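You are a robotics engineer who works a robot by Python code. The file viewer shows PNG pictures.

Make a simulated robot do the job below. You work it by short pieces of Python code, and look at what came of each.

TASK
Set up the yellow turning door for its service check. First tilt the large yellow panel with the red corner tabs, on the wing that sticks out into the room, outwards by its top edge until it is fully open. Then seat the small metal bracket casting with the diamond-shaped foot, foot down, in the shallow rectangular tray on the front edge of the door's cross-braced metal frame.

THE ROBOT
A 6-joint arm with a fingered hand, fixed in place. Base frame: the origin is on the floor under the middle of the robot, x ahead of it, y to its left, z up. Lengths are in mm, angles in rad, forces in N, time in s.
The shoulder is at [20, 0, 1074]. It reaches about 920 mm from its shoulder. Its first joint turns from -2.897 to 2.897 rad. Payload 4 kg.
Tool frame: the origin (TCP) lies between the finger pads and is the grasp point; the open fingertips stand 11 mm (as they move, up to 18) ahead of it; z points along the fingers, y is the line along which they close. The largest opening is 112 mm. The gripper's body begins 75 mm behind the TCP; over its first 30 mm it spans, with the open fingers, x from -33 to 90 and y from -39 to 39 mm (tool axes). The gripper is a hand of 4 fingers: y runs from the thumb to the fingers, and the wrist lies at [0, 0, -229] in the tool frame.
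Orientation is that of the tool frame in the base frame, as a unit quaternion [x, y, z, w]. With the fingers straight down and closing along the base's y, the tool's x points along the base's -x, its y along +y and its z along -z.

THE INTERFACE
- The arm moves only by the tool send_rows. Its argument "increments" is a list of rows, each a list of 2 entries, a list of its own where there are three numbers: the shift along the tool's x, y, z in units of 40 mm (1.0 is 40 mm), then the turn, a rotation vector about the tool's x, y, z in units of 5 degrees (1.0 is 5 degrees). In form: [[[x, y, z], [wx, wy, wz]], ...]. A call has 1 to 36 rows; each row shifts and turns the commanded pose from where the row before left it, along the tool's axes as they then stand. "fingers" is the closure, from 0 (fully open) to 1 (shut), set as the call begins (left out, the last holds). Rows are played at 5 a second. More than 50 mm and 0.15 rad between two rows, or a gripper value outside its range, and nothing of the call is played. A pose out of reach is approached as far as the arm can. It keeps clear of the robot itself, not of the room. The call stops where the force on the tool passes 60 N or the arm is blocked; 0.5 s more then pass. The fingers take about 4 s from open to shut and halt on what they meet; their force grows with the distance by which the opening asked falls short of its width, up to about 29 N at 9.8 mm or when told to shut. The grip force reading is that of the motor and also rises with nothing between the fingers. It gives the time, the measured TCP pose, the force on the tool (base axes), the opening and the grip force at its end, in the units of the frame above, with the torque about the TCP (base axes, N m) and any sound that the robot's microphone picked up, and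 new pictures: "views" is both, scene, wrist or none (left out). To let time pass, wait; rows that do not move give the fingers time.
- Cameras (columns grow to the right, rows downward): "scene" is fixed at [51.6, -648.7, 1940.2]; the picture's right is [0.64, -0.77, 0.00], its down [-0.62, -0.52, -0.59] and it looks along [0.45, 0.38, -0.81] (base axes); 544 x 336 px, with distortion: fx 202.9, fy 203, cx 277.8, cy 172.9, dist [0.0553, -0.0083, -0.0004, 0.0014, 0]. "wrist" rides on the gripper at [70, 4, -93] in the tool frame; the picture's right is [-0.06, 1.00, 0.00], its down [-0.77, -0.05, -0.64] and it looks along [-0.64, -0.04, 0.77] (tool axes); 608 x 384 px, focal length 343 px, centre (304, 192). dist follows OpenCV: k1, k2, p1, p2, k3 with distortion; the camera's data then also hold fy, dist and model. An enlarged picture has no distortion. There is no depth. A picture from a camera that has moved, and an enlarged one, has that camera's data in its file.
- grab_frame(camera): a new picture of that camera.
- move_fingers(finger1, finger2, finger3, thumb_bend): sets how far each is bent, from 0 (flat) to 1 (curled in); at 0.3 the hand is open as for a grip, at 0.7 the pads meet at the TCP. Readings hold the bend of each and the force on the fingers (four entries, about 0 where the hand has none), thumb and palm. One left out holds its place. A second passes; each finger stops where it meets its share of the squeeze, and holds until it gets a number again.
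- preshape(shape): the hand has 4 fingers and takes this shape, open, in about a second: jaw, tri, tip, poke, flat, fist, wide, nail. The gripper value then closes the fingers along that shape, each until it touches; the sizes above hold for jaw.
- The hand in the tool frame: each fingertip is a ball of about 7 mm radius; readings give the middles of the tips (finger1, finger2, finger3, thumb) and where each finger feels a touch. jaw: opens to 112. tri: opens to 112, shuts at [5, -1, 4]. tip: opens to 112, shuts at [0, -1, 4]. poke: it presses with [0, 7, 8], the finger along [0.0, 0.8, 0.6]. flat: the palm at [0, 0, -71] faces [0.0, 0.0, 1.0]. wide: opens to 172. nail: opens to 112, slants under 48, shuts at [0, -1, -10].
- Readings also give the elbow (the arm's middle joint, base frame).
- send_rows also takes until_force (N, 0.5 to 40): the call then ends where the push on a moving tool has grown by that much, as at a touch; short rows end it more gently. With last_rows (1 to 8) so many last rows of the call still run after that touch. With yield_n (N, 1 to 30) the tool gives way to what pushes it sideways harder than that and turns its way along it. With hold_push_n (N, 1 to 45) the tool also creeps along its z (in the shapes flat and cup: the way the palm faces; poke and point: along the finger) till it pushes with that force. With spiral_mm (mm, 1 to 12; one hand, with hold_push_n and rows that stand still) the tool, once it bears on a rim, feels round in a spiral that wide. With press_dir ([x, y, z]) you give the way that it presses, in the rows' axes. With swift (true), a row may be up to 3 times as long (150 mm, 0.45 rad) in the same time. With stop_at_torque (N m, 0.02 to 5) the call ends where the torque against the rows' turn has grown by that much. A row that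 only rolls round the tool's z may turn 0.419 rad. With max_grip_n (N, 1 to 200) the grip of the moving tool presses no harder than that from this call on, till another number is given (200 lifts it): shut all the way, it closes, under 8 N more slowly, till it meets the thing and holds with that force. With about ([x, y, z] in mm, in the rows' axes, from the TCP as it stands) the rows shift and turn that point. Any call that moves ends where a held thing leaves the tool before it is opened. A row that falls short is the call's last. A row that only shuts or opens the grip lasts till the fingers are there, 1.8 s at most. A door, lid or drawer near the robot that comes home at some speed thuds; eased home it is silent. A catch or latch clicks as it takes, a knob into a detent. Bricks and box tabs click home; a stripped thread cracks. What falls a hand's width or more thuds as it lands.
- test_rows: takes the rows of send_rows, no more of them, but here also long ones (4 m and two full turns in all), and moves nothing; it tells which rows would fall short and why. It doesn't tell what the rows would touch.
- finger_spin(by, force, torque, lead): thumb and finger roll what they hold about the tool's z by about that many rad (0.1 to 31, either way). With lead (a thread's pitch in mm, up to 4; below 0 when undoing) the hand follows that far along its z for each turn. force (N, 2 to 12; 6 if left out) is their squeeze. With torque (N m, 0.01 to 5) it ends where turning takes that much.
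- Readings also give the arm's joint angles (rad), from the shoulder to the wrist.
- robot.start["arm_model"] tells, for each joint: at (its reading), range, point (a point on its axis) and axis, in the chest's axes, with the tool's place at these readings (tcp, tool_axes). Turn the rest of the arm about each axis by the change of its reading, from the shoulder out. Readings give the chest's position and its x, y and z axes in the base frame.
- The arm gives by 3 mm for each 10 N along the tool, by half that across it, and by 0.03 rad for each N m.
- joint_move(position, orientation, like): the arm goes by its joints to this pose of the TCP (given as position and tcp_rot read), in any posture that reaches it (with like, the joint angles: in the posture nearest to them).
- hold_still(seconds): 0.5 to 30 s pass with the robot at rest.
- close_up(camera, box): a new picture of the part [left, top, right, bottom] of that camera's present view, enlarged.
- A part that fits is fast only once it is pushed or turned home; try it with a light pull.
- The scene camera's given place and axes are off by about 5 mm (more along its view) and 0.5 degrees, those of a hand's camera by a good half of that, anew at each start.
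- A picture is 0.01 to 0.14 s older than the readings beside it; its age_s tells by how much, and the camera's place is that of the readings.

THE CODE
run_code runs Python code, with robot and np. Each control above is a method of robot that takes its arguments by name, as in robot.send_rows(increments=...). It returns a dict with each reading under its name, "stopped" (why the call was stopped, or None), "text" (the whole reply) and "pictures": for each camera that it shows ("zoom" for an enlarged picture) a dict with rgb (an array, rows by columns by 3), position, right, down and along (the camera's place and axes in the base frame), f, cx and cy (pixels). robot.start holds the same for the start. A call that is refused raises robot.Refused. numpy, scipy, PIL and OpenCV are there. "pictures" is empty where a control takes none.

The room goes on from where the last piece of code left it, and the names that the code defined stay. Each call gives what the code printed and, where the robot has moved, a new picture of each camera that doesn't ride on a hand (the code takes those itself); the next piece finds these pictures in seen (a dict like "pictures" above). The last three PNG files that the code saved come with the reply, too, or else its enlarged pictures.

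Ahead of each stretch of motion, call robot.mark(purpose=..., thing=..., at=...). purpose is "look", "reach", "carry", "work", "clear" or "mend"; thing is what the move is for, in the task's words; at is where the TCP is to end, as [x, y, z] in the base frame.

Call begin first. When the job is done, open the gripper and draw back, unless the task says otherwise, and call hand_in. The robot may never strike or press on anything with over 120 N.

Request:
begin()

```text
The code runs in /workdir/runs/start0.
clock: 0.0
position: [291.7, 16.9, 1290.6]
tcp_rot: [0.0, 1.0, 0.0, 0.0]
wrist_force: [0.2, -0.3, -0.2]
moment: [0.02, 0.02, 0.0]
width: 111.9
grip_force: 0.1
shape: jaw
bend: [0.3, 0.3, 0.3, 0.3]
finger forces: [0.1, 0.0, 0.0, 0.0, 0.1, 0.0]
fingertips: [[19.0, 61.7, 5.0], [-0.3, 61.2, 5.6], [-18.9, 61.6, 5.2], [0.7, -64.4, 3.4]]
joint angles: [-0.063, -0.162, 0.0, 1.672, 0.0, 1.632, -1.506]
elbow: [-6.9, -1.6, 1464.5]
chest position: [0.1, 0.0, 1074.6]
chest axes: [[1.0, 0.0, 0.0], [0.0, 1.0, 0.0], [0.0, 0.0, 1.0]]
at 0 s; pictures: scene
```

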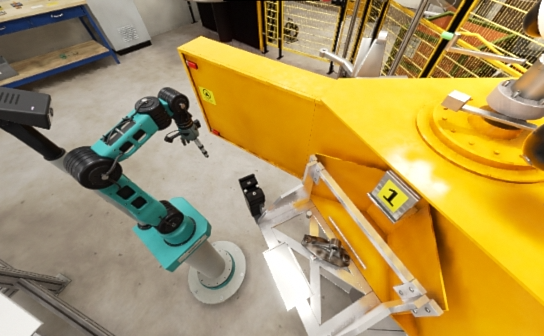

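```python
import numpy as np
from PIL import Image
print(robot.start.keys())
print(robot.start['arm_model'])
print(robot.start['text'])
r=robot.grab_frame(camera='scene'); S=r['pictures']['scene']
print({k:v for k,v in S.items() if k!='rgb'})
Image.fromarray(S['rgb']).resize((1632,1008),Image.LANCZOS).save('s.png')
r=robot.grab_frame(camera='wrist'); W=r['pictures']['wrist']
print({k:v for k,v in W.items() if k!='rgb'})
Image.fromarray(W['rgb']).save('w.png')
```

```text
dict_keys(['stopped', 'text', 'clock', 'position', 'tcp_rot', 'wrist_force', 'moment', 'width', 'grip_force', 'shape', 'bend', 'finger forces', 'fingertips', 'joint angles', 'elbow', 'chest position', 'chest axes', 'pictures', 'arm_model'])
{'at': [-0.06336, -0.16266, 0.0, 1.67168, -0.00087, 1.63258, -1.50657], 'range': [[-2.86234, 2.86234], [-1.46608, 2.05949], [0.0, 0.0], [0.03491, 2.56563], [-1.46608, 1.46608], [-2.00713, 2.00713], [-3.00197, 3.00197]], 'point': [[20.0, 0.0, -164.7], [20.0, 0.0, 0.0], [1.2, -1.2, 115.0], [-6.1, -1.7, 389.4], [214.6, 12.3, 440.4], [291.9, 17.3, 445.2], [292.0, 17.3, 375.2]], 'axis': [[0.0, 0.0, -1.0], [-0.0633, 0.998, 0.0], [0.0, 0.0, 0.0], [-0.0633, 0.998, 0.0], [0.0617, 0.0039, -0.9981], [-0.0641, 0.9979, -0.0001], [0.0001, 0.0, -1.0]], 'slides': [False, False, False, False, False, False, False], 'tcp': [292.0, 17.3, 216.5], 'tool_axes': [[-1.0, 0.0, -0.0001], [0.0, 1.0, 0.0], [0.0001, 0.0, -1.0]]}
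clock: 0.0
position: [291.7, 16.9, 1290.6]
tcp_rot: [0.0, 1.0, 0.0, 0.0]
wrist_force: [0.2, -0.3, -0.2]
moment: [0.02, 0.02, 0.0]
width: 111.9
grip_force: 0.1
shape: jaw
bend: [0.3, 0.3, 0.3, 0.3]
finger forces: [0.1, 0.0, 0.0, 0.0, 0.1, 0.0]
fingertips: [[19.0, 61.7, 5.0], [-0.3, 61.2, 5.6], [-18.9, 61.6, 5.2], [0.7, -64.4, 3.4]]
joint angles: [-0.063, -0.162, 0.0, 1.672, 0.0, 1.632, -1.506]
elbow: [-6.9, -1.6, 1464.5]
chest position: [0.1, 0.0, 1074.6]
chest axes: [[1.0, 0.0, 0.0], [0.0, 1.0, 0.0], [0.0, 0.0, 1.0]]
{'position': array([  51.6, -648.7, 1940.2]), 'right': array([ 0.6402, -0.7682,  0.    ]), 'down': array([-0.6223, -0.5186, -0.5864]), 'along': array([ 0.4505,  0.3754, -0.81  ]), 'f': 202.9, 'cx': 277.8, 'cy': 172.9, 'fy': 203.0, 'dist': array([ 0.0553, -0.0083, -0.0004,  0.0014,  0.    ]), 'model': 'radial', 'age_s': 0.111}
{'position': array([ 221.6,   20.1, 1382.5]), 'right': array([ 6.44e-02,  9.98e-01, -2.00e-04]), 'down': array([ 0.7657, -0.0493,  0.6414]), 'along': array([ 0.6401, -0.0415, -0.7672]), 'f': 343.2, 'cx': 304.0, 'cy': 192.0, 'age_s': 0.096}
at 0 s; pictures: s.png, w.png
```

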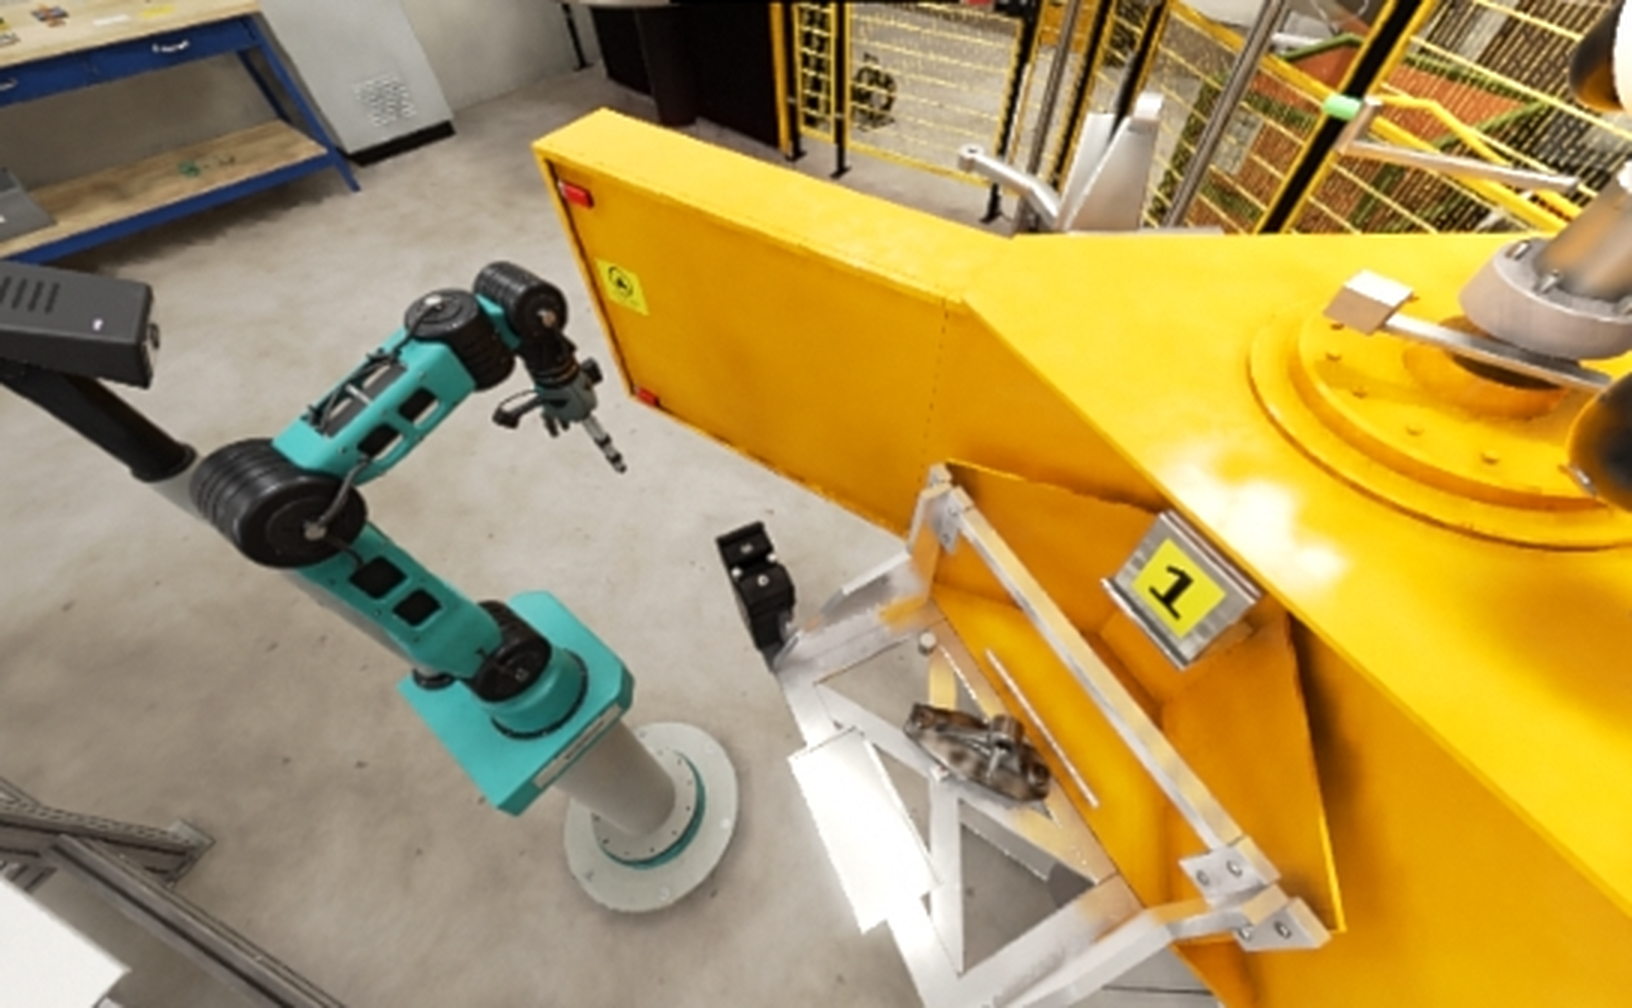

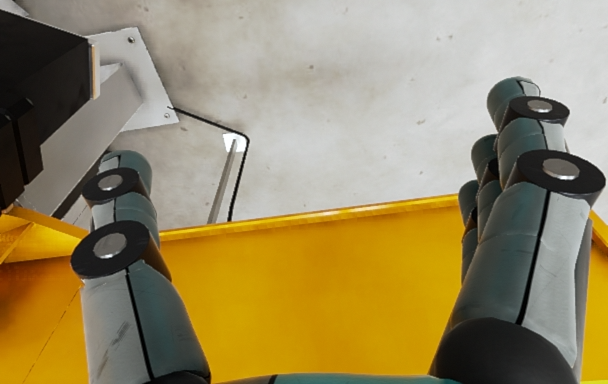

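```python
def cu(cam,box,name=None):
    r=robot.close_up(camera=cam,box=box); p=r['pictures']['zoom']
    if name: Image.fromarray(p['rgb']).save(name)
    return p
Z1=cu('scene',[165,25,335,185],'z1.png')
Z2=cu('scene',[170,30,250,110],'z2.png')
Z3=cu('scene',[255,200,375,320],'z3.png')
for z in (Z1,Z2,Z3): print(z['rgb'].shape,{k:v for k,v in z.items() if k!='rgb'})
```

```text
(333, 544, 3) {'position': array([  51.6, -648.7, 1940.2]), 'right': array([ 0.6402, -0.7682,  0.    ]), 'down': array([-0.6223, -0.5186, -0.5864]), 'along': array([ 0.4505,  0.3754, -0.81  ]), 'f': 432.7, 'cx': 329.9, 'cy': 306.9, 'age_s': 0.111}
(333, 544, 3) {'position': array([  51.6, -648.7, 1940.2]), 'right': array([ 0.6402, -0.7682,  0.    ]), 'down': array([-0.6223, -0.5186, -0.5864]), 'along': array([ 0.4505,  0.3754, -0.81  ]), 'f': 870.4, 'cx': 557.7, 'cy': 597.4, 'age_s': 0.111}
(333, 544, 3) {'position': array([  51.6, -648.7, 1940.2]), 'right': array([ 0.6402, -0.7682,  0.    ]), 'down': array([-0.6223, -0.5186, -0.5864]), 'along': array([ 0.4505,  0.3754, -0.81  ]), 'f': 578.7, 'cx': 167.8, 'cy': -76.4, 'age_s': 0.111}
at 0 s; pictures: z1.png, z2.png, z3.png
```

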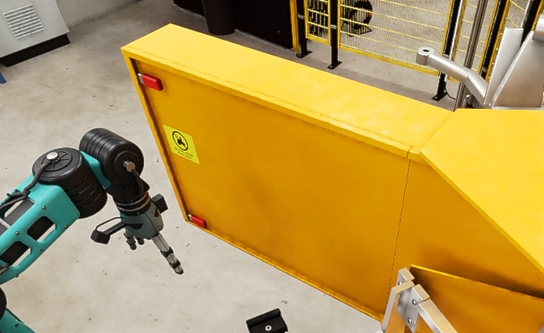

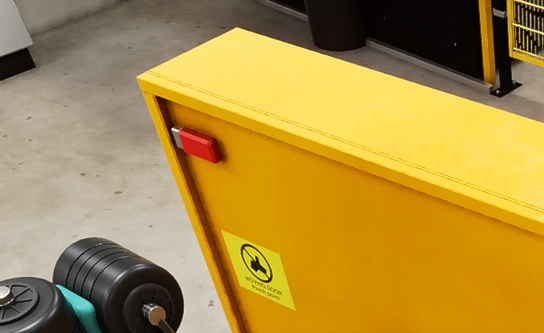

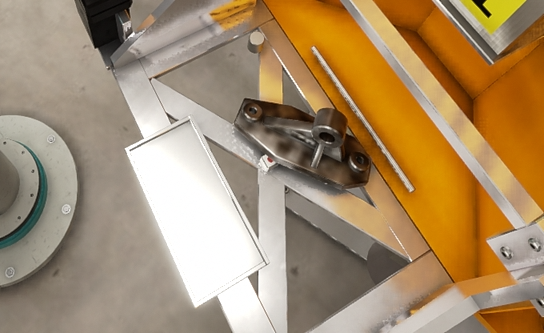

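```python
def cu(cam,box,name=None,s=2):
    r=robot.close_up(camera=cam,box=box); p=r['pictures']['zoom']
    if name:
        im=Image.fromarray(p['rgb']); im.resize((im.width*s,im.height*s),Image.LANCZOS).save(name)
    return p
Z4=cu('scene',[170,35,220,75],'z1.png')
Z5=cu('scene',[285,80,345,120],'z2.png')
Z6=cu('scene',[295,228,360,272],'z3.png')
for z in (Z4,Z5,Z6): print(z['rgb'].shape,{k:v for k,v in z.items() if k in('f','cx','cy')})
```

```text
(333, 544, 3) {'f': 1740.8, 'cx': 966.4, 'cy': 1152.3}
(333, 544, 3) {'f': 1712.5, 'cx': -38.3, 'cy': 774.4}
(333, 544, 3) {'f': 1551.7, 'cx': -102.9, 'cy': -415.6}
at 0 s; pictures: z1.png, z2.png, z3.png
```

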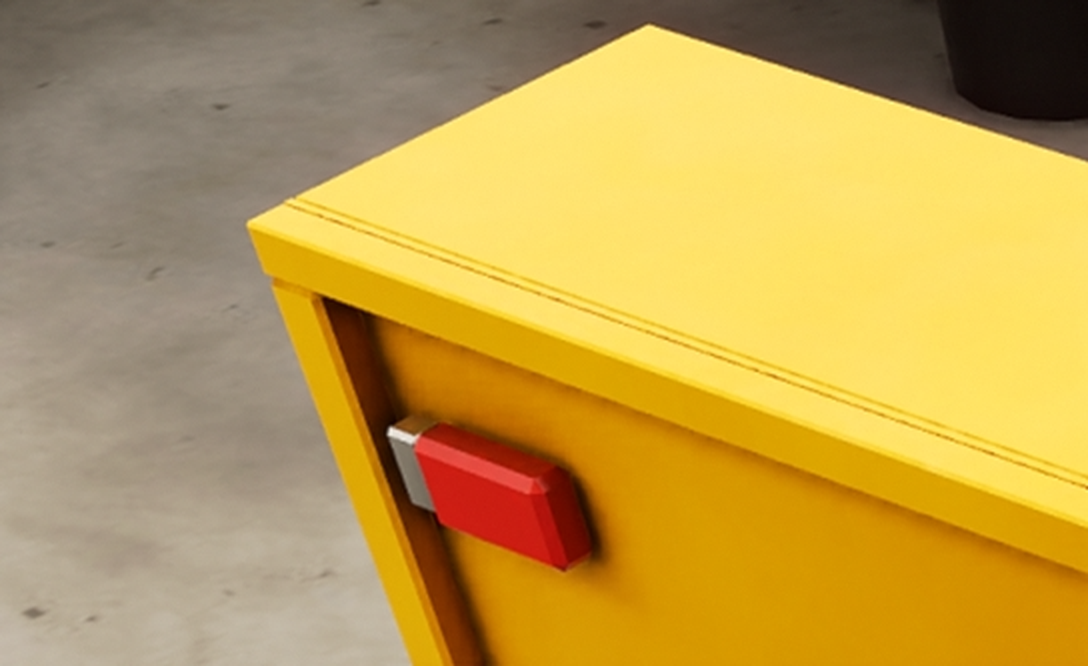

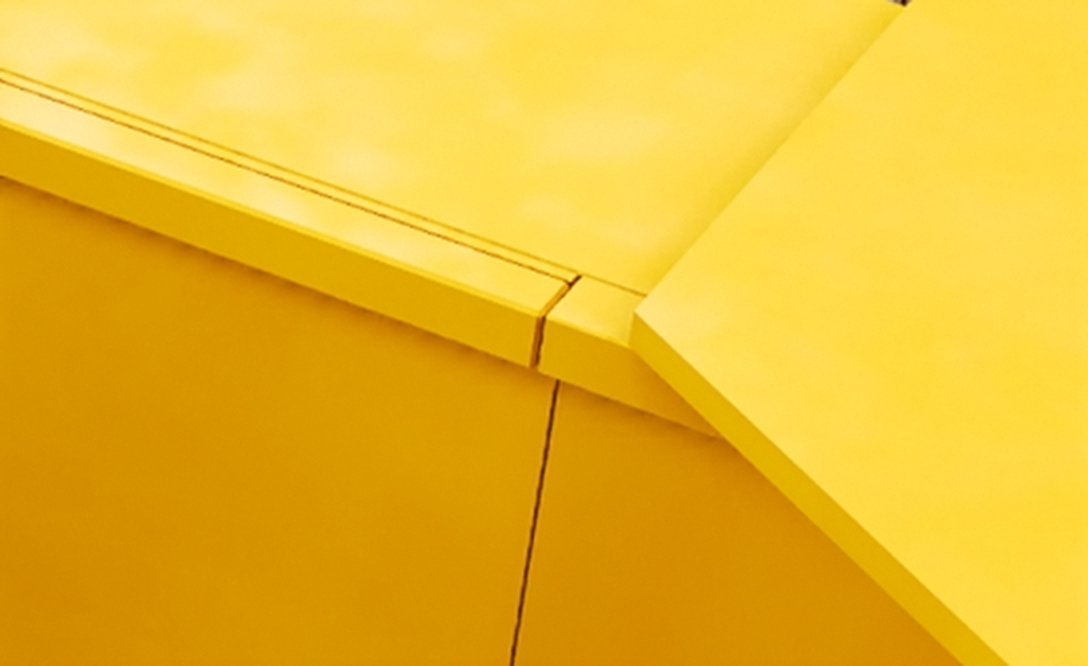

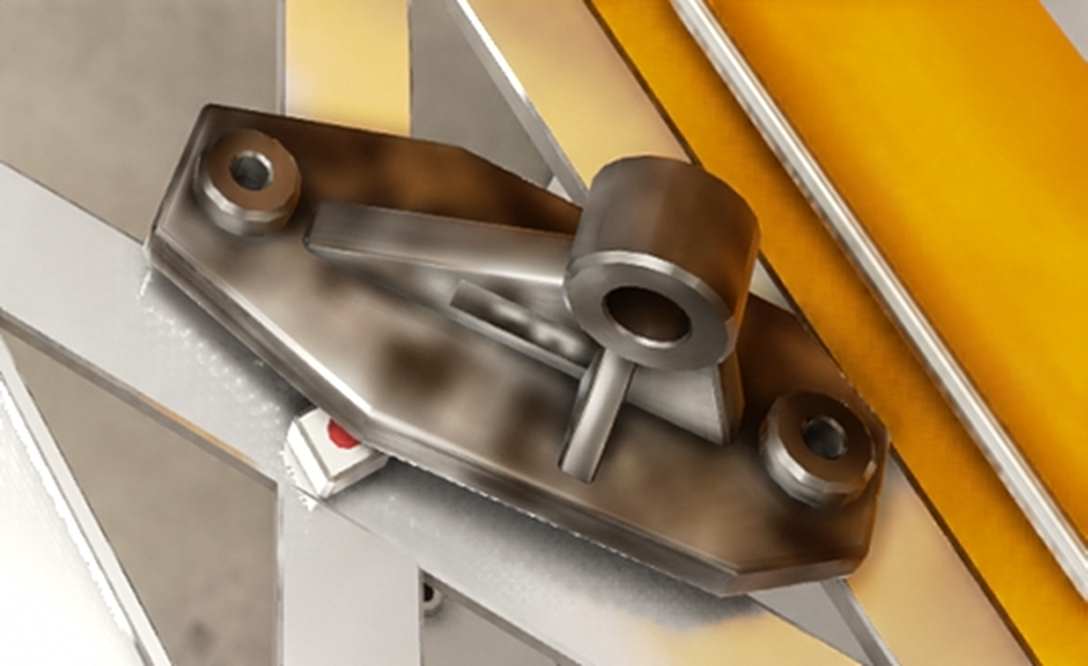

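```python
Z7=cu('wrist',[0,170,300,384],'z1.png')
Z8=cu('scene',[255,140,325,200],'z2.png')
Z9=cu('scene',[195,110,255,160],'z3.png')
for z in (Z7,Z8,Z9): print(z['rgb'].shape,{k:v for k,v in z.items() if k in('f','cx','cy')})
```

```text
(384, 608, 3) {'f': 615.8, 'cx': 545.5, 'cy': 39.5}
(333, 544, 3) {'f': 1126.4, 'cx': 204.5, 'cy': 182.3}
(333, 544, 3) {'f': 1356.8, 'cx': 622.6, 'cy': 417.9}
at 0 s; pictures: z1.png, z2.png, z3.png
```

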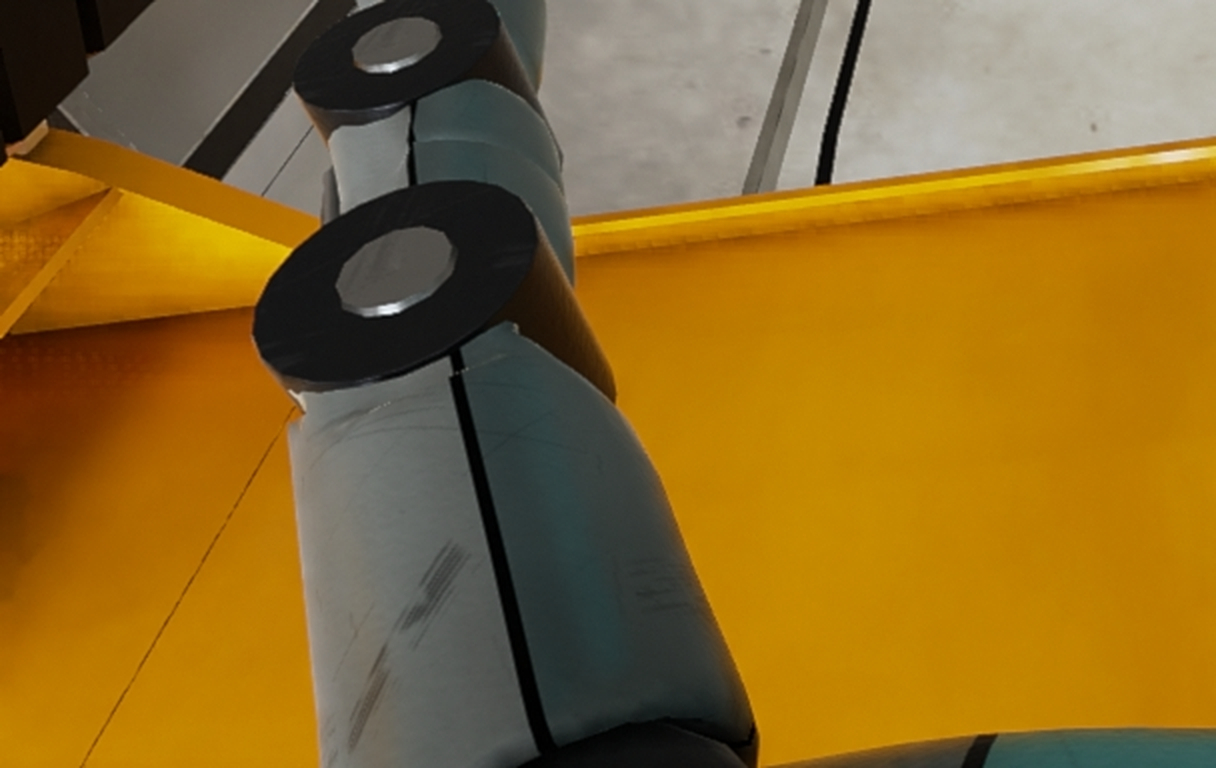

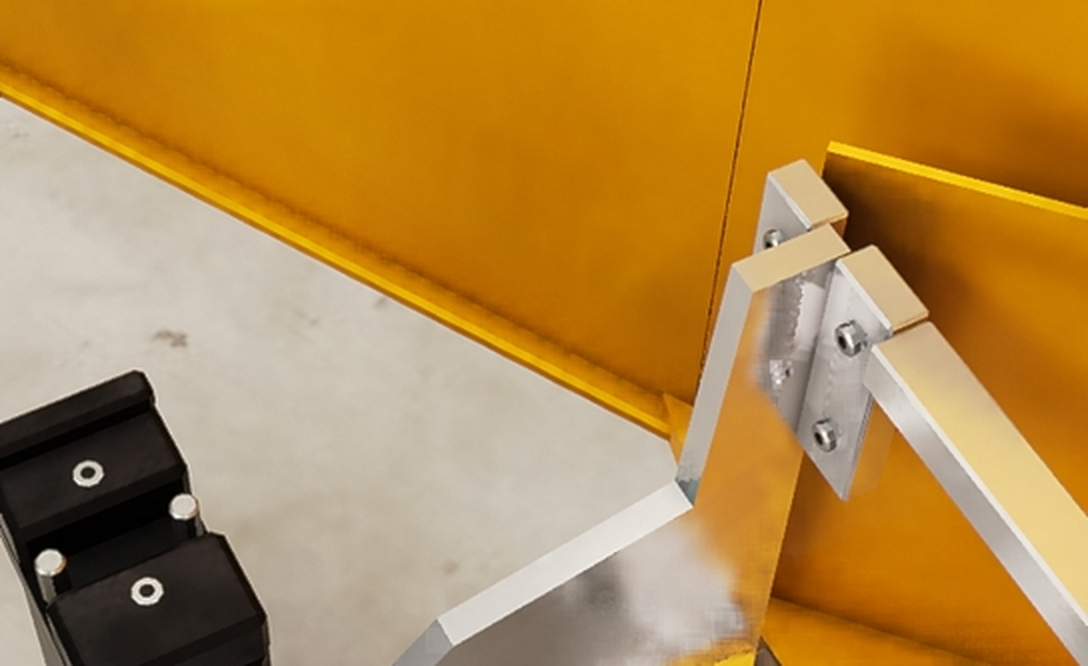

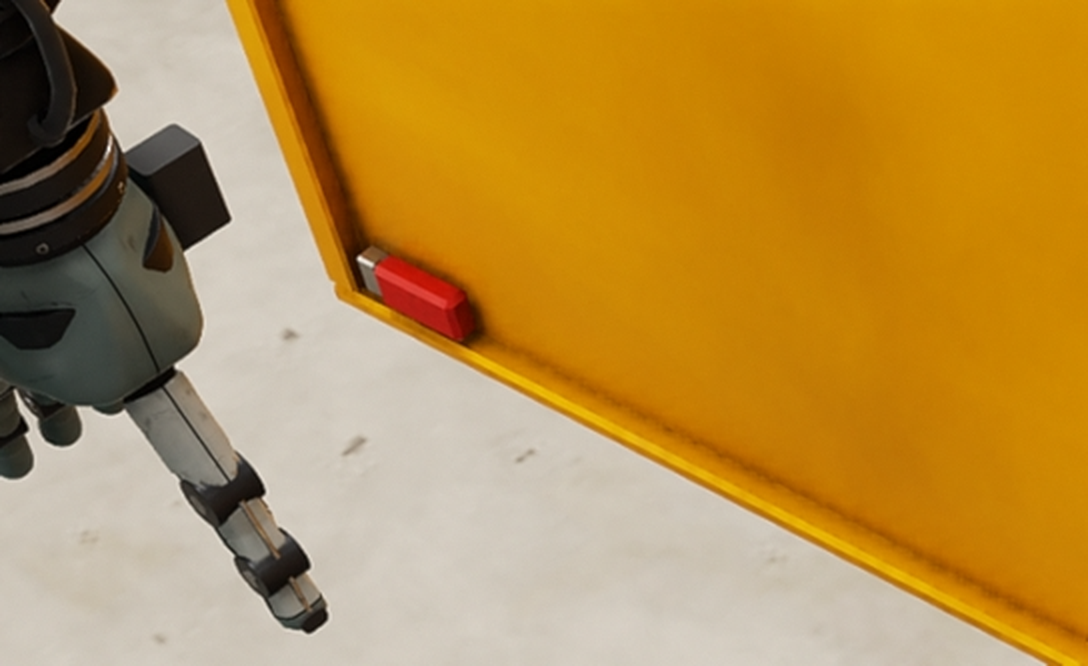

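```python
import cv2
from scipy.spatial.transform import Rotation as Rot
np.set_printoptions(precision=3,suppress=True)
def ray(p,u,v,s=1):
    if s!=1: u=(u+0.5)/s-0.5; v=(v+0.5)/s-0.5
    if 'dist' in p:
        K=np.array([[p['f'],0,p['cx']],[0,p['fy'],p['cy']],[0,0,1]])
        x,y=cv2.undistortPoints(np.array([[[u,v]]],float),K,p['dist'])[0,0]
    else: x=(u-p['cx'])/p['f']; y=(v-p['cy'])/p['f']
    d=x*np.array(p['right'])+y*np.array(p['down'])+np.array(p['along'])
    return np.array(p['position'],float),d/np.linalg.norm(d)
def proj(p,X,s=1):
    d=np.array(X)-p['position']; z=d@p['along']
    x=d@p['right']/z; y=d@p['down']/z
    u=p['f']*x+p['cx']; v=p['f']*y+p['cy']
    return np.stack([(u+0.5)*s-0.5,(v+0.5)*s-0.5],-1)
def hit(r,P,n):
    o,d=r; n=np.array(n,float); return o+d*((np.array(P)-o)@n)/(d@n)
def hz(r,z): return hit(r,[0,0,z],[0,0,1])
def tri(*rs):
    A=np.zeros((3,3));b=np.zeros(3)
    for o,d in rs:
        M=np.eye(3)-np.outer(d,d);A+=M;b+=M@o
    X=np.linalg.solve(A,b)
    return X,[round(float(np.linalg.norm(np.cross(X-o,d))),1) for o,d in rs]
def pl(r1,r2):
    n=np.cross(r1[1],r2[1]); return r1[0],n/np.linalg.norm(n)
P=pl(ray(Z7,293,408,2),ray(Z7,82,765,2)); print(P)
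for r in (ray(Z5,557,380,2),ray(Z5,513,665,2),ray(Z8,762,0,2),ray(Z8,697,390,2)): print('seam',hit(r,*P))
P=pl(ray(Z7,575,219,2),ray(Z7,1216,137,2)); print(P)
for r in (ray(Z8,0,97,2),ray(Z8,668,441,2),ray(Z9,340,299,2),ray(Z9,1050,665,2)): print('bot',hit(r,*P))
# horizontal direction
for P in (pl(ray(Z7,575,219,2),ray(Z7,1216,137,2)),pl(ray(Z9,340,299,2),ray(Z8,668,441,2)),pl(ray(Z4,248,224,2),ray(Z5,537,316,2))):
    d=np.cross(P[1],[0,0,1]); print(d/np.linalg.norm(d))
```

```text
(array([ 221.6,   20.1, 1382.5]), array([-0.659, -0.752, -0.002]))
seam [ 634.888 -342.27  1484.942]
seam [ 636.046 -343.088 1406.549]
seam [ 637.17  -343.798 1297.613]
seam [ 639.181 -344.877 1026.955]
(array([ 221.6,   20.1, 1382.5]), array([0.728, 0.08 , 0.68 ]))
bot [ 566.75    79.192 1006.016]
bot [ 627.3   -339.925  990.506]
bot [ 533.286  333.934 1011.87 ]
bot [592.695 -83.301 997.359]
[ 0.109 -0.994  0.   ]
[-0.118  0.993  0.   ]
[-0.126  0.992  0.   ]
at 0 s; pictures: none, as the robot has not moved
```

```python
a=np.array([-0.12,0.993,0]);a/=np.linalg.norm(a); n=np.array([-a[1],a[0],0]); up=np.array([0,0,1.])
O=np.array([635.5,-342.6,0])
def loc(X): X=X-O; return np.array([X@a,X@n,X[2]])
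for nm,uv in dict(ft=(540,317),fb=(536,367),bt=(572,284),bb=(579,276),face=(557,380)).items():
    print(nm,loc(hit(ray(Z5,*uv,2),O,a)))
for nm,r in dict(tl=ray(Z4,248,224,2),tlb=ray(Z4,265,274,2),bl=ray(Z9,340,299,2),bl2=ray(Z9,337,287,2),br=ray(Z8,668,441,2),br2=ray(Z8,668,428,2)).items():
    print(nm,loc(hit(r,O+n*22,n)),hit(r,O+n*22,n))
```

```text
ft [  -0.      17.711 1510.553]
fb [   0.      15.245 1497.01 ]
bt [  -0.       2.588 1509.851]
bb [  -0.      -0.685 1509.927]
face [  -0.       1.622 1485.721]
tl [ 690.061   22.    1510.576] [ 530.87   339.838 1510.576]
tlb [ 690.661   22.    1497.752] [ 530.798  340.433 1497.752]
bl [ 681.308   22.    1014.502] [ 531.92   331.148 1014.502]
bl2 [ 680.207   22.    1022.915] [ 532.052  330.054 1022.915]
br [  -1.894   22.    1012.634] [ 613.886 -347.119 1012.634]
br2 [  -0.774   22.    1023.184] [ 613.752 -346.008 1023.184]
at 0 s; pictures: none, as the robot has not moved
```

```python
from scipy.optimize import least_squares
M=robot.start['arm_model']; C0=np.array([0.1,0,1074.6])
q0=np.array(M['at']); rng=np.array(M['range']); idx=[0,1,3,4,5,6]
def fk(q,pts=False):
    R=np.eye(3);t=np.zeros(3);P=[]
    for i in range(7):
        ax=np.array(M['axis'][i]);p=np.array(M['point'][i]); P.append(R@p+t+C0)
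        if i==2: continue
        Ri=Rot.from_rotvec(ax/np.linalg.norm(ax)*(q[i]-q0[i])).as_matrix()
        t=R@(p-Ri@p)+t;R=R@Ri
    out=(R@np.array(M['tcp'])+t+C0,R@np.array(M['tool_axes']).T)
    return out+(np.array(P),) if pts else out
def ik(p,R,qi):
    def f(x):
        q=np.zeros(7);q[idx]=x;pp,RR=fk(q)
        return np.r_[pp-p,300*Rot.from_matrix(RR@R.T).as_rotvec()]
    s=least_squares(f,np.clip(np.array(qi)[idx],rng[idx,0]+1e-3,rng[idx,1]-1e-3),bounds=(rng[idx,0],rng[idx,1]))
    q=np.zeros(7);q[idx]=s.x;return q,np.linalg.norm(s.fun)
def gpose(s,th,phi=5,nn=12,zz=1503.5,hz_=1012,yaw=0):
    H=O+a*s+up*hz_
    z=-n*np.cos(np.radians(phi))-up*np.sin(np.radians(phi)); x=a; y=np.cross(z,x)
    R=Rot.from_rotvec(up*np.radians(yaw)).as_matrix()@np.c_[x,y,z]; p=O+a*s+n*nn+up*zz
    T=Rot.from_rotvec(-a*np.radians(th)).as_matrix()
    return H+T@(p-H),T@R
for s in (100,200,345,450,550,620):
    q=np.array([0,0,0,1.5,0,0.3,0.0]);print('s',s)
    for th in range(0,55,5):
        p,R=gpose(s,th);q,e=ik(p,R,q);print(th,p.round(),q.round(2),round(e,1),fk(q,1)[2][3].round())
```

```text
s 100
0 [ 612. -245. 1504.] [ 0.78  0.46  0.    0.8  -0.94  0.27  0.25] 0.0 [ 167. -145. 1406.]
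5 [ 569. -250. 1501.] [ 0.86  0.33  0.    1.12 -0.99  0.07  0.1 ] 0.0 [ 124. -122. 1431.]
10 [ 527. -255. 1494.] [ 0.96  0.25  0.    1.34 -1.08 -0.1  -0.02] 0.0 [  95. -108. 1442.]
15 [ 486. -260. 1484.] [ 1.07  0.2   0.    1.53 -1.22 -0.23 -0.15] 0.0 [  76. -100. 1448.]
20 [ 445. -265. 1470.] [ 1.17  0.19  0.    1.69 -1.39 -0.33 -0.32] 0.0 [  63. -102. 1449.]
25 [ 406. -270. 1452.] [ 1.23  0.17  0.    1.84 -1.47 -0.4  -0.44] 21.7 [  54.  -95. 1452.]
30 [ 369. -274. 1432.] [ 1.26  0.12  0.    1.97 -1.47 -0.46 -0.49] 59.8 [  45.  -79. 1456.]
35 [ 334. -278. 1408.] [ 1.29  0.08  0.    2.08 -1.47 -0.52 -0.53] 98.5 [  38.  -64. 1459.]
40 [ 301. -282. 1381.] [ 1.32  0.04  0.    2.18 -1.47 -0.57 -0.55] 137.4 [  33.  -51. 1461.]
45 [ 270. -286. 1351.] [ 1.35  0.01  0.    2.27 -1.47 -0.62 -0.56] 176.4 [  29.  -39. 1463.]
50 [ 242. -289. 1319.] [ 1.38 -0.02  0.    2.36 -1.47 -0.67 -0.57] 215.1 [  26.  -28. 1464.]
s 200
0 [ 600. -145. 1504.] [ 0.59  0.21  0.    1.23 -0.72  0.19  0.09] 0.0 [ 116.  -64. 1447.]
5 [ 557. -151. 1501.] [ 0.68  0.1   0.    1.45 -0.8   0.01  0.02] 0.0 [  79.  -48. 1457.]
10 [ 515. -156. 1494.] [ 0.79  0.02  0.    1.64 -0.92 -0.14 -0.07] 0.0 [  52.  -33. 1462.]
15 [ 474. -161. 1484.] [ 0.92 -0.03  0.    1.82 -1.08 -0.28 -0.2 ] 0.0 [  36.  -21. 1464.]
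20 [ 433. -166. 1470.] [ 1.06 -0.04  0.    1.98 -1.3  -0.38 -0.37] 0.0 [  30.  -18. 1464.]
25 [ 394. -170. 1452.] [ 1.16 -0.05  0.    2.14 -1.47 -0.44 -0.54] 12.3 [  27.  -17. 1464.]
30 [ 357. -175. 1432.] [ 1.18 -0.11  0.    2.26 -1.47 -0.51 -0.58] 51.0 [  18.    4. 1465.]
35 [ 322. -179. 1408.] [ 1.2  -0.16  0.    2.37 -1.47 -0.58 -0.61] 89.9 [  11.   24. 1464.]
40 [ 289. -183. 1381.] [ 1.22 -0.22  0.    2.49 -1.47 -0.65 -0.63] 128.7 [   4.   45. 1462.]
45 [ 258. -187. 1351.] [ 1.23 -0.26  0.    2.57 -1.47 -0.72 -0.63] 167.2 [  -1.   61. 1459.]
50 [ 230. -190. 1319.] [ 1.27 -0.27  0.    2.57 -1.47 -0.74 -0.58] 207.9 [   0.   64. 1459.]
s 345
0 [ 582.   -2. 1504.] [ 0.15  0.01  0.    1.48 -0.27  0.16  0.02] 0.0 [  61.   -6. 1463.]
5 [ 540.   -7. 1501.] [ 0.2  -0.11  0.    1.68 -0.32 -0.01 -0.  ] 0.0 [  16.    1. 1465.]
10 [ 498.  -12. 1494.] [ 0.27 -0.21  0.    1.87 -0.4  -0.17 -0.03] 0.0 [ -23.   12. 1462.]
15 [ 456.  -17. 1484.] [ 0.38 -0.3   0.    2.04 -0.52 -0.32 -0.09] 0.0 [ -54.   30. 1457.]
20 [ 416.  -22. 1470.] [ 0.56 -0.37  0.    2.21 -0.75 -0.47 -0.19] 0.0 [ -69.   56. 1450.]
25 [ 377.  -26. 1452.] [ 0.83 -0.39  0.    2.39 -1.14 -0.57 -0.42] 0.0 [ -56.   83. 1448.]
30 [ 340.  -31. 1432.] [ 1.02 -0.38  0.    2.57 -1.47 -0.6  -0.67] 13.4 [ -36.   92. 1450.]
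35 [ 304.  -35. 1408.] [ 1.08 -0.43  0.    2.57 -1.47 -0.6  -0.6 ] 59.2 [ -41.  113. 1443.]
40 [ 271.  -39. 1381.] [ 1.12 -0.47  0.    2.57 -1.47 -0.61 -0.55] 106.4 [ -43.  130. 1437.]
45 [ 241.  -43. 1351.] [ 1.15 -0.51  0.    2.57 -1.47 -0.63 -0.49] 154.3 [ -44.  143. 1432.]
50 [ 213.  -46. 1319.] [-1.24 -1.47  0.    2.57  0.78 -0.22 -0.5 ] 150.6 [-105. -361. 1152.]
s 450
0 [ 570.  103. 1504.] [-0.26 -0.01  0.    1.5   0.14  0.16 -0.01] 0.0 [  54.    9. 1463.]
5 [ 527.   98. 1501.] [-0.29 -0.13  0.    1.7   0.17 -0.    0.  ] 0.0 [   8.   -4. 1465.]
10 [ 485.   92. 1494.] [-0.33 -0.24  0.    1.89  0.22 -0.17  0.02] 0.0 [ -32.  -18. 1461.]
15 [ 444.   87. 1484.] [-0.4  -0.34  0.    2.06  0.29 -0.33  0.05] 0.0 [ -65.  -36. 1454.]
20 [ 403.   83. 1470.] [-0.52 -0.42  0.    2.23  0.44 -0.48  0.11] 0.0 [ -88.  -62. 1445.]
25 [ 364.   78. 1452.] [-0.78 -0.47  0.    2.4   0.78 -0.62  0.27] 0.0 [ -83. -101. 1437.]
30 [ 327.   73. 1432.] [-1.12 -0.48  0.    2.57  1.27 -0.65  0.54] 11.4 [ -43. -130. 1437.]
35 [ 292.   69. 1408.] [-0.03 -0.68  0.    2.57 -0.2  -0.77 -0.1 ] 47.9 [-194.   -6. 1401.]
40 [ 259.   65. 1381.] [ 0.13 -0.81  0.    2.57 -0.33 -0.64 -0.09] 87.4 [-232.   32. 1371.]
45 [ 228.   61. 1351.] [ 0.49 -1.04  0.    2.57 -0.57 -0.42  0.04] 127.2 [-259.  147. 1305.]
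50 [ 200.   58. 1319.] [ 0.85 -1.4   0.    2.57 -0.67 -0.19  0.41] 163.3 [-229.  283. 1177.]
s 550
0 [ 558.  202. 1504.] [-0.62  0.08  0.    1.4   0.5   0.17 -0.05] 0.0 [  75.   39. 1459.]
5 [ 515.  197. 1501.] [-0.7  -0.03  0.    1.6   0.58 -0.    0.  ] 0.0 [  39.   16. 1464.]
10 [ 473.  192. 1494.] [-0.81 -0.12  0.    1.79  0.69 -0.16  0.06] 0.0 [  13.   -7. 1465.]
15 [ 432.  187. 1484.] [-0.95 -0.19  0.    1.97  0.86 -0.31  0.16] 0.0 [  -1.  -30. 1463.]
20 [ 391.  182. 1470.] [-1.12 -0.22  0.    2.14  1.11 -0.43  0.31] 0.0 [  -2.  -45. 1462.]
25 [ 353.  177. 1452.] [-1.32 -0.21  0.    2.32  1.43 -0.49  0.57] 0.0 [   9.  -42. 1462.]
30 [ 315.  173. 1432.] [-1.34 -0.26  0.    2.45  1.47 -0.56  0.64] 34.5 [   5.  -63. 1459.]
35 [ 280.  168. 1408.] [-1.34 -0.33  0.    2.57  1.47 -0.65  0.68] 72.3 [  -0.  -87. 1455.]
40 [ 247.  164. 1381.] [-1.38 -0.36  0.    2.57  1.47 -0.67  0.63] 113.5 [   1.  -98. 1452.]
45 [ 216.  161. 1351.] [-1.41 -0.38  0.    2.57  1.47 -0.69  0.58] 158.2 [   3. -107. 1449.]
50 [ 188.  157. 1319.] [-1.44 -0.39  0.    2.57  1.47 -0.72  0.54] 204.2 [   5. -113. 1448.]
s 620
0 [ 549.  271. 1504.] [-0.81  0.19  0.    1.25  0.7   0.19 -0.09] 0.0 [  96.   79. 1449.]
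5 [ 507.  266. 1501.] [-0.9   0.08  0.    1.47  0.78  0.01 -0.01] 0.0 [  64.   55. 1459.]
10 [ 465.  261. 1494.] [-1.01  0.01  0.    1.66  0.9  -0.15  0.08] 0.0 [  41.   34. 1463.]
15 [ 423.  256. 1484.] [-1.14 -0.04  0.    1.83  1.07 -0.29  0.19] 0.0 [  28.   18. 1464.]
20 [ 383.  251. 1470.] [-1.29 -0.06  0.    2.    1.28 -0.39  0.37] 0.0 [  24.   13. 1465.]
25 [ 344.  247. 1452.] [-1.39 -0.06  0.    2.16  1.47 -0.45  0.55] 11.1 [  22.   12. 1465.]
30 [ 307.  242. 1432.] [-1.42 -0.12  0.    2.28  1.47 -0.52  0.59] 49.8 [  18.  -11. 1465.]
35 [ 271.  238. 1408.] [-1.44 -0.18  0.    2.4   1.47 -0.58  0.62] 88.6 [  16.  -33. 1463.]
40 [ 238.  234. 1381.] [-1.45 -0.24  0.    2.51  1.47 -0.66  0.64] 127.3 [  13.  -55. 1461.]
45 [ 208.  230. 1351.] [-1.47 -0.27  0.    2.57  1.47 -0.72  0.62] 166.0 [  13.  -69. 1459.]
50 [ 180.  227. 1319.] [-1.5  -0.28  0.    2.57  1.47 -0.74  0.58] 207.4 [  15.  -71. 1458.]
at 0 s; pictures: none, as the robot has not moved
```

```python
last=robot.start
def pose(r=None):
    r=r or last; return np.array(r['position'],float),Rot.from_quat(r['tcp_rot']).as_matrix()
def rows_of(poses,start=None):
    p,R=start or pose(); rows=[]
    for p2,R2 in poses:
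        rows.append([list(map(float,R.T@(p2-p)/40)),list(map(float,np.degrees(Rot.from_matrix(R.T@R2).as_rotvec())/5))]); p,R=p2,R2
    return rows
def mx(rows): 
    r=np.array(rows); return np.linalg.norm(r[:,0],axis=1).max()*40,np.radians(np.linalg.norm(r[:,1],axis=1).max()*5)
def ease(N,ramp=0.25):
    t=(np.arange(N)+0.5)/N; v=np.minimum(1,np.minimum(t,1-t)/ramp); return np.cumsum(v)/v.sum()
def lin(p2,R2,N,start=None,ramp=0.25):
    p,R=start or pose(); w=Rot.from_matrix(R.T@R2).as_rotvec()
    return [(p+(p2-p)*t,R@Rot.from_rotvec(w*t).as_matrix()) for t in ease(N,ramp)]
def send(rows,**k):
    global last
    last=robot.send_rows(increments=rows,**k); print(last['text']); return last
def save(p,name,s=2):
    im=Image.fromarray(p['rgb']); im.resize((im.width*s,im.height*s),Image.LANCZOS).save(name)
SG=415
pg,Rg=gpose(SG,0,phi=4)
pp=pg-Rg[:,2]*75
q1,e=ik(pp,Rg,[0,0,0,1.5,0,0.3,0]);print(q1,e,pp)
qs=np.array(last['joint angles'])
poses=[fk(qs+(q1-qs)*t) for t in ease(20,0.2)]; poses[-1]=(pp,Rg)
rows=rows_of(poses);print(mx(rows),max(loc(p)[1] for p,_ in poses),min(loc(p)[1] for p,_ in poses))
t=robot.test_rows(increments=rows);print(t['text'])
```

```text
[-0.126 -0.205  0.     1.693  0.006  0.153 -0.   ] 6.826258393492079e-13 [ 499.521   58.987 1508.732]
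(np.float64(21.50711902947794), np.float64(0.13216774221644553)) 294.98391141268104 86.8173037694868
every row is in reach
fingertips at the last pose, as now bent (base frame): [[507.0, 80.0, 1570.0], [509.0, 61.0, 1570.0], [511.0, 42.0, 1570.0], [498.0, 59.0, 1445.0]]
at 0 s; pictures: scene
```

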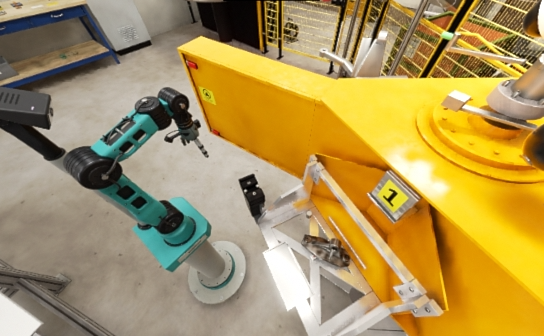

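```python
robot.mark(purpose='reach',thing='top edge of the large yellow panel',at=pp.tolist())
send(rows,fingers=0.5,views='both')
W1=last['pictures']['wrist'];save(W1,'w.png');print({k:v for k,v in W1.items() if k!='rgb'})
```

```text
clock: 4.3
position: [498.8, 60.0, 1509.2]
tcp_rot: [0.484, 0.547, 0.51, 0.454]
wrist_force: [0.2, -0.5, 0.0]
moment: [-0.04, 0.0, 0.02]
width: 55.8
grip_force: 0.0
shape: jaw
bend: [0.5, 0.5, 0.5, 0.5]
finger forces: [0.0, 0.0, 0.1, 0.0, 0.0, 0.0]
fingertips: [[18.7, 35.0, 3.5], [0.2, 34.6, 4.2], [-18.9, 34.8, 4.0], [-1.3, -36.1, 3.1]]
joint angles: [-0.131, -0.206, 0.0, 1.691, 0.012, 0.154, -0.005]
elbow: [-19.0, -5.1, 1464.0]
joints allow a turn about the tool's z of: [2.967, -2.967]
chest position: [0.1, 0.0, 1074.6]
chest axes: [[1.0, 0.0, 0.0], [0.0, 1.0, 0.0], [0.0, 0.0, 1.0]]
{'position': array([ 398.6,  117.7, 1518.8]), 'right': array([ 0.075, -0.052,  0.996]), 'down': array([-0.548, -0.837, -0.002]), 'along': array([ 0.833, -0.546, -0.091]), 'f': 343.2, 'cx': 304.0, 'cy': 192.0, 'age_s': 0.114}
at 4 s; pictures: scene, w.png
```

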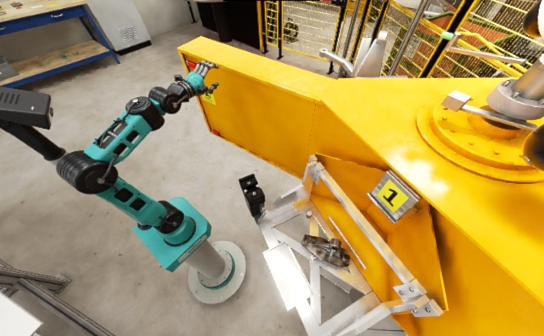

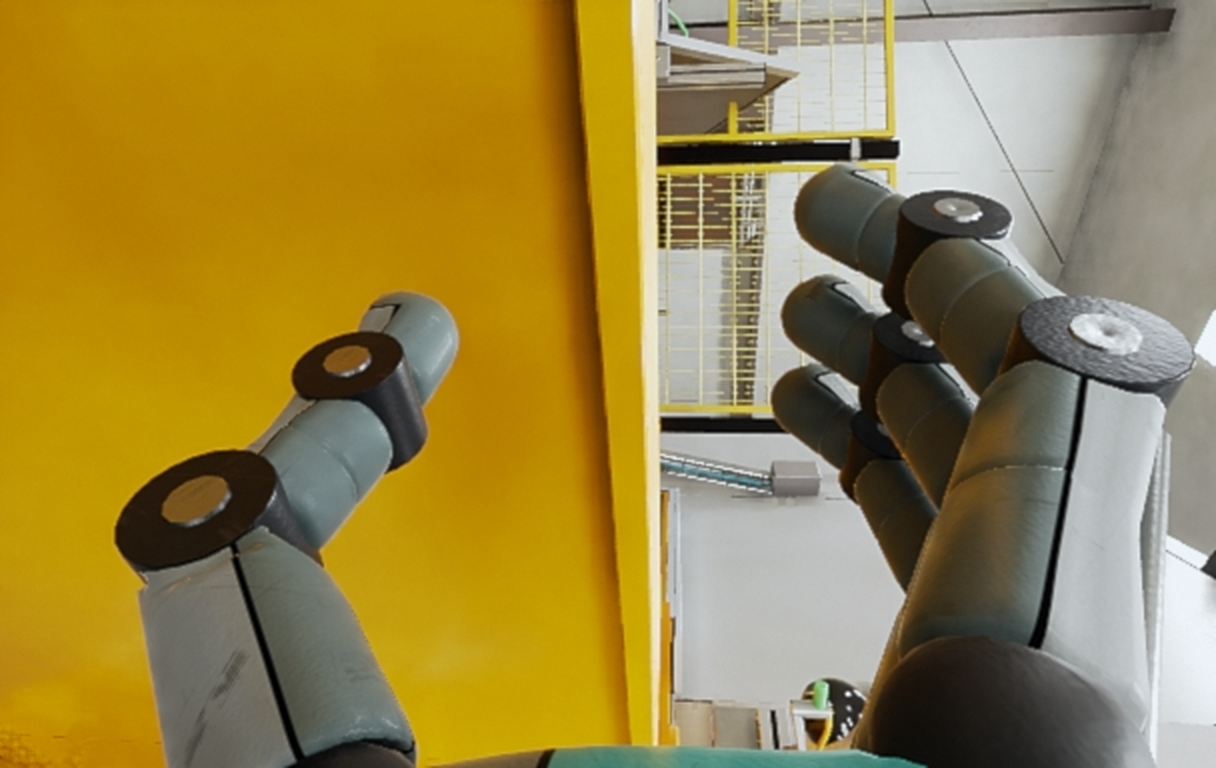

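```python
Pt=pl(ray(Z4,248,224,2),ray(Z5,540,317,2)); Pb=pl(ray(Z4,265,274,2),ray(Z5,536,367,2))
g=W1['rgb'].astype(float).sum(2)
for v in (5,60,120,180,240,300,360):
    d=np.diff(g[v-2:v+3,280:335].mean(0)); 
    pk=[i for i in range(1,len(d)-1) if d[i]>12 and d[i]>=d[i-1] and d[i]>d[i+1]]
    us=[280.5+i+0.5*(d[i-1]-d[i+1])/(d[i-1]-2*d[i]+d[i+1]) for i in pk]
    print(v,np.round(us,1),loc(hit(ray(W1,us[0],v),*Pb)),loc(hit(ray(W1,us[1],v),*Pt)))
Z10=cu('scene',[175,50,235,100],None)
p,R=pose(); im=cv2.resize(Z10['rgb'],None,fx=2,fy=2,interpolation=cv2.INTER_CUBIC)
for t in last['fingertips']:
    u=proj(Z10,p+R@np.array(t),2); cv2.circle(im,tuple(int(round(x)) for x in u),2,(255,0,255),-1);print(u)
Image.fromarray(im).save('z1.png')
```

```text
5 [286.7 288.4 315.4 330.6] [ 453.662   21.326 1498.705] [ 449.669    1.551 1496.998]
60 [290.7 292.4 317.3 319.3 329.9] [ 430.773   20.635 1498.337] [ 424.006    0.993 1496.712]
120 [296.3 318.7 320.1 332.5] [ 400.115   20.858 1498.689] [ 399.203   19.665 1510.189]
180 [301.2 320.4] [ 360.24    20.354 1498.562] [ 359.096   18.988 1509.882]
240 [305.3 322.7] [ 305.724   18.796 1497.751] [ 305.733   18.629 1509.86 ]
300 [309.6 324.6 332.5] [ 227.873   16.725 1496.705] [ 229.957   17.663 1509.503]
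360 [314.3 325.6] [ 109.458   14.428 1495.74 ] [ 111.241   14.705 1507.91 ]
[580.954 164.95 ]
[630.209 182.845]
[679.017 200.489]
[680.938 426.032]
at 4 s; pictures: z1.png
```

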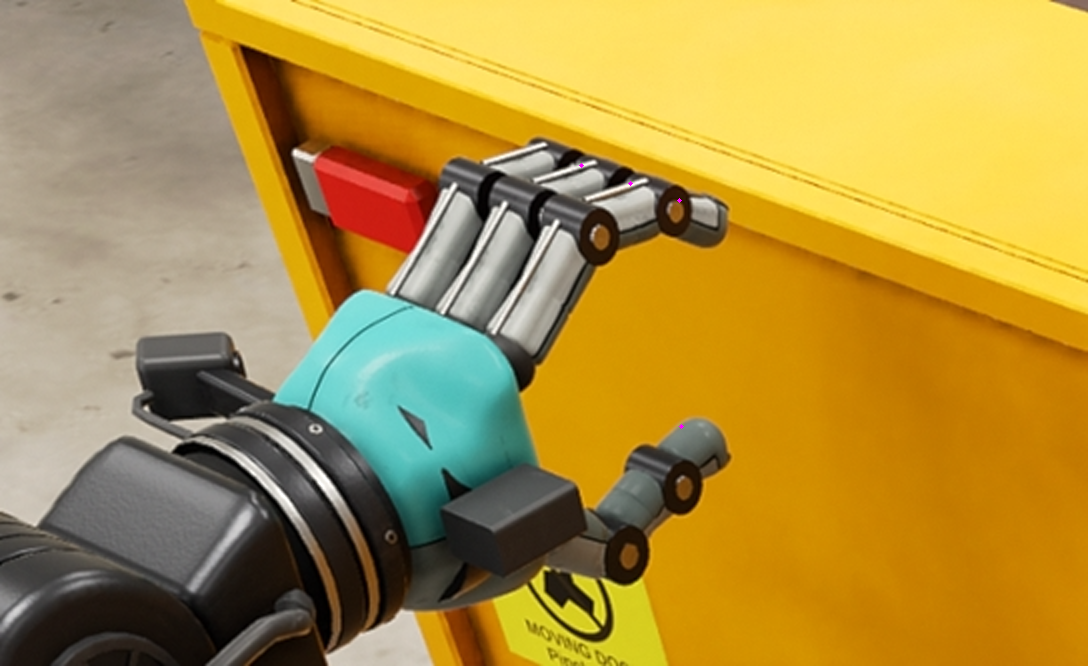

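```python
p,R=pose(); im=cv2.resize(W1['rgb'],None,fx=2,fy=2,interpolation=cv2.INTER_CUBIC)
tips1=[p+R@np.array(t) for t in last['fingertips']]; pose1=(p,R)
for X in tips1:
    u=proj(W1,X,2); rr=7*686/((X-W1['position'])@W1['along']); cv2.circle(im,tuple(int(round(x)) for x in u),int(rr),(255,0,255),1);print(u)
Image.fromarray(im).save('z1.png')
```

```text
[835.361 222.185]
[815.912 319.541]
[804.033 403.68 ]
[409.383 350.868]
at 4 s; pictures: z1.png
```

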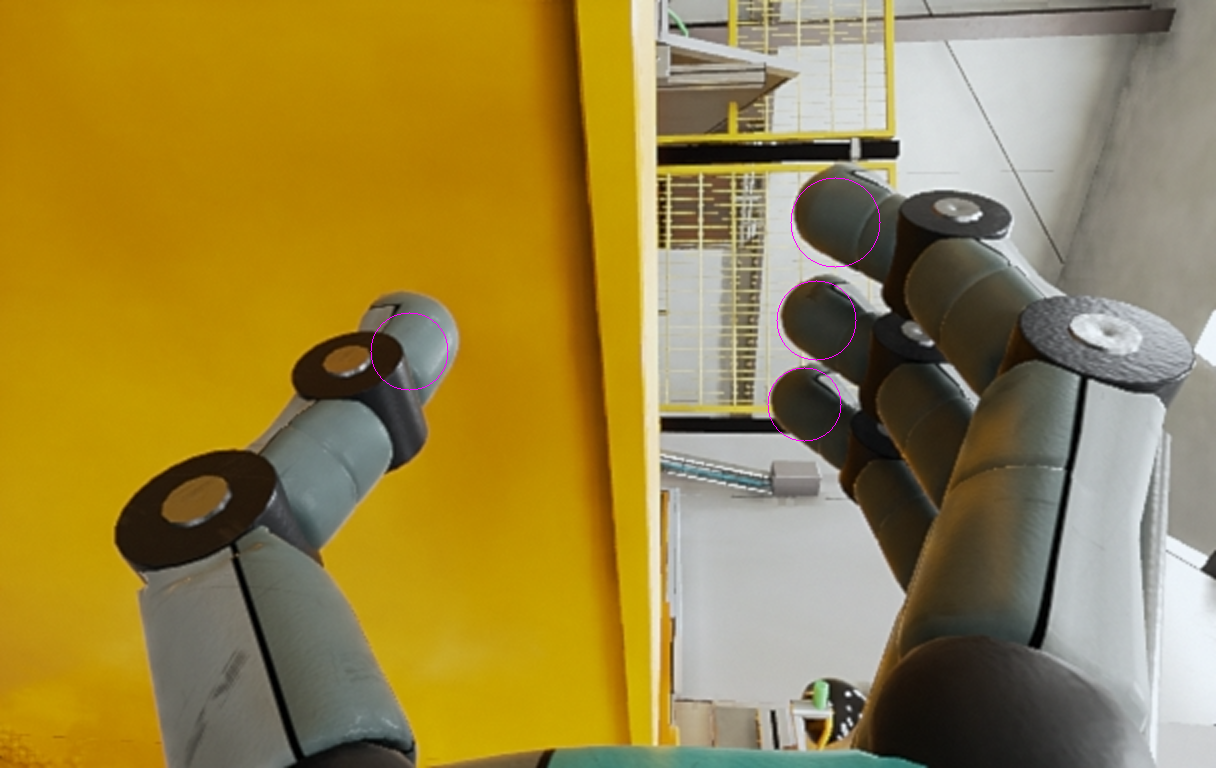

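```python
pg,Rg=gpose(SG,0,phi=4,nn=14,zz=1504.2)
poses=lin(pg,Rg,14,ramp=0.05)+[(pg-n*k*1.5,Rg) for k in range(1,10)]
robot.mark(purpose='reach',thing='top edge of the large yellow panel',at=(pg-n*5).tolist())
send(rows_of(poses),fingers=0.66,until_force=2.5,views='wrist')
W2=last['pictures']['wrist'];save(W2,'w.png');print(loc(pose()[0]))
Z11=cu('scene',[190,45,250,95],'z1.png')
```

```text
clock: 9.0
position: [577.8, 67.6, 1504.1]
tcp_rot: [0.487, 0.548, 0.509, 0.451]
wrist_force: [0.3, 0.5, -0.3]
moment: [0.0, -0.01, 0.0]
width: 38.2
grip_force: 0.1
shape: jaw
bend: [0.57, 0.57, 0.57, 0.56]
finger forces: [0.0, 0.1, 0.0, 0.0, 0.6, 0.0]
fingertips: [[18.9, 26.0, 4.4], [-0.1, 25.5, 4.3], [-19.1, 25.7, 3.0], [0.1, -26.8, 3.0]]
touch: [-, -, -, [-4.2, -31.7, 11.9]]
joint angles: [-0.12, -0.003, 0.0, 1.504, 0.0, 0.145, 0.002]
elbow: [57.4, 4.5, 1465.2]
joints allow a turn about the tool's z of: [2.967, -2.967]
chest position: [0.1, 0.0, 1074.6]
chest axes: [[1.0, 0.0, 0.0], [0.0, 1.0, 0.0], [0.0, 0.0, 1.0]]
stopped in row 20: the force on the tool changed by as much as was asked; the commanded pose now lies on the row's line, as far along as the tool got
[ 414.16    8.07 1504.1 ]
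at 9 s; pictures: scene, w.png, z1.png
```

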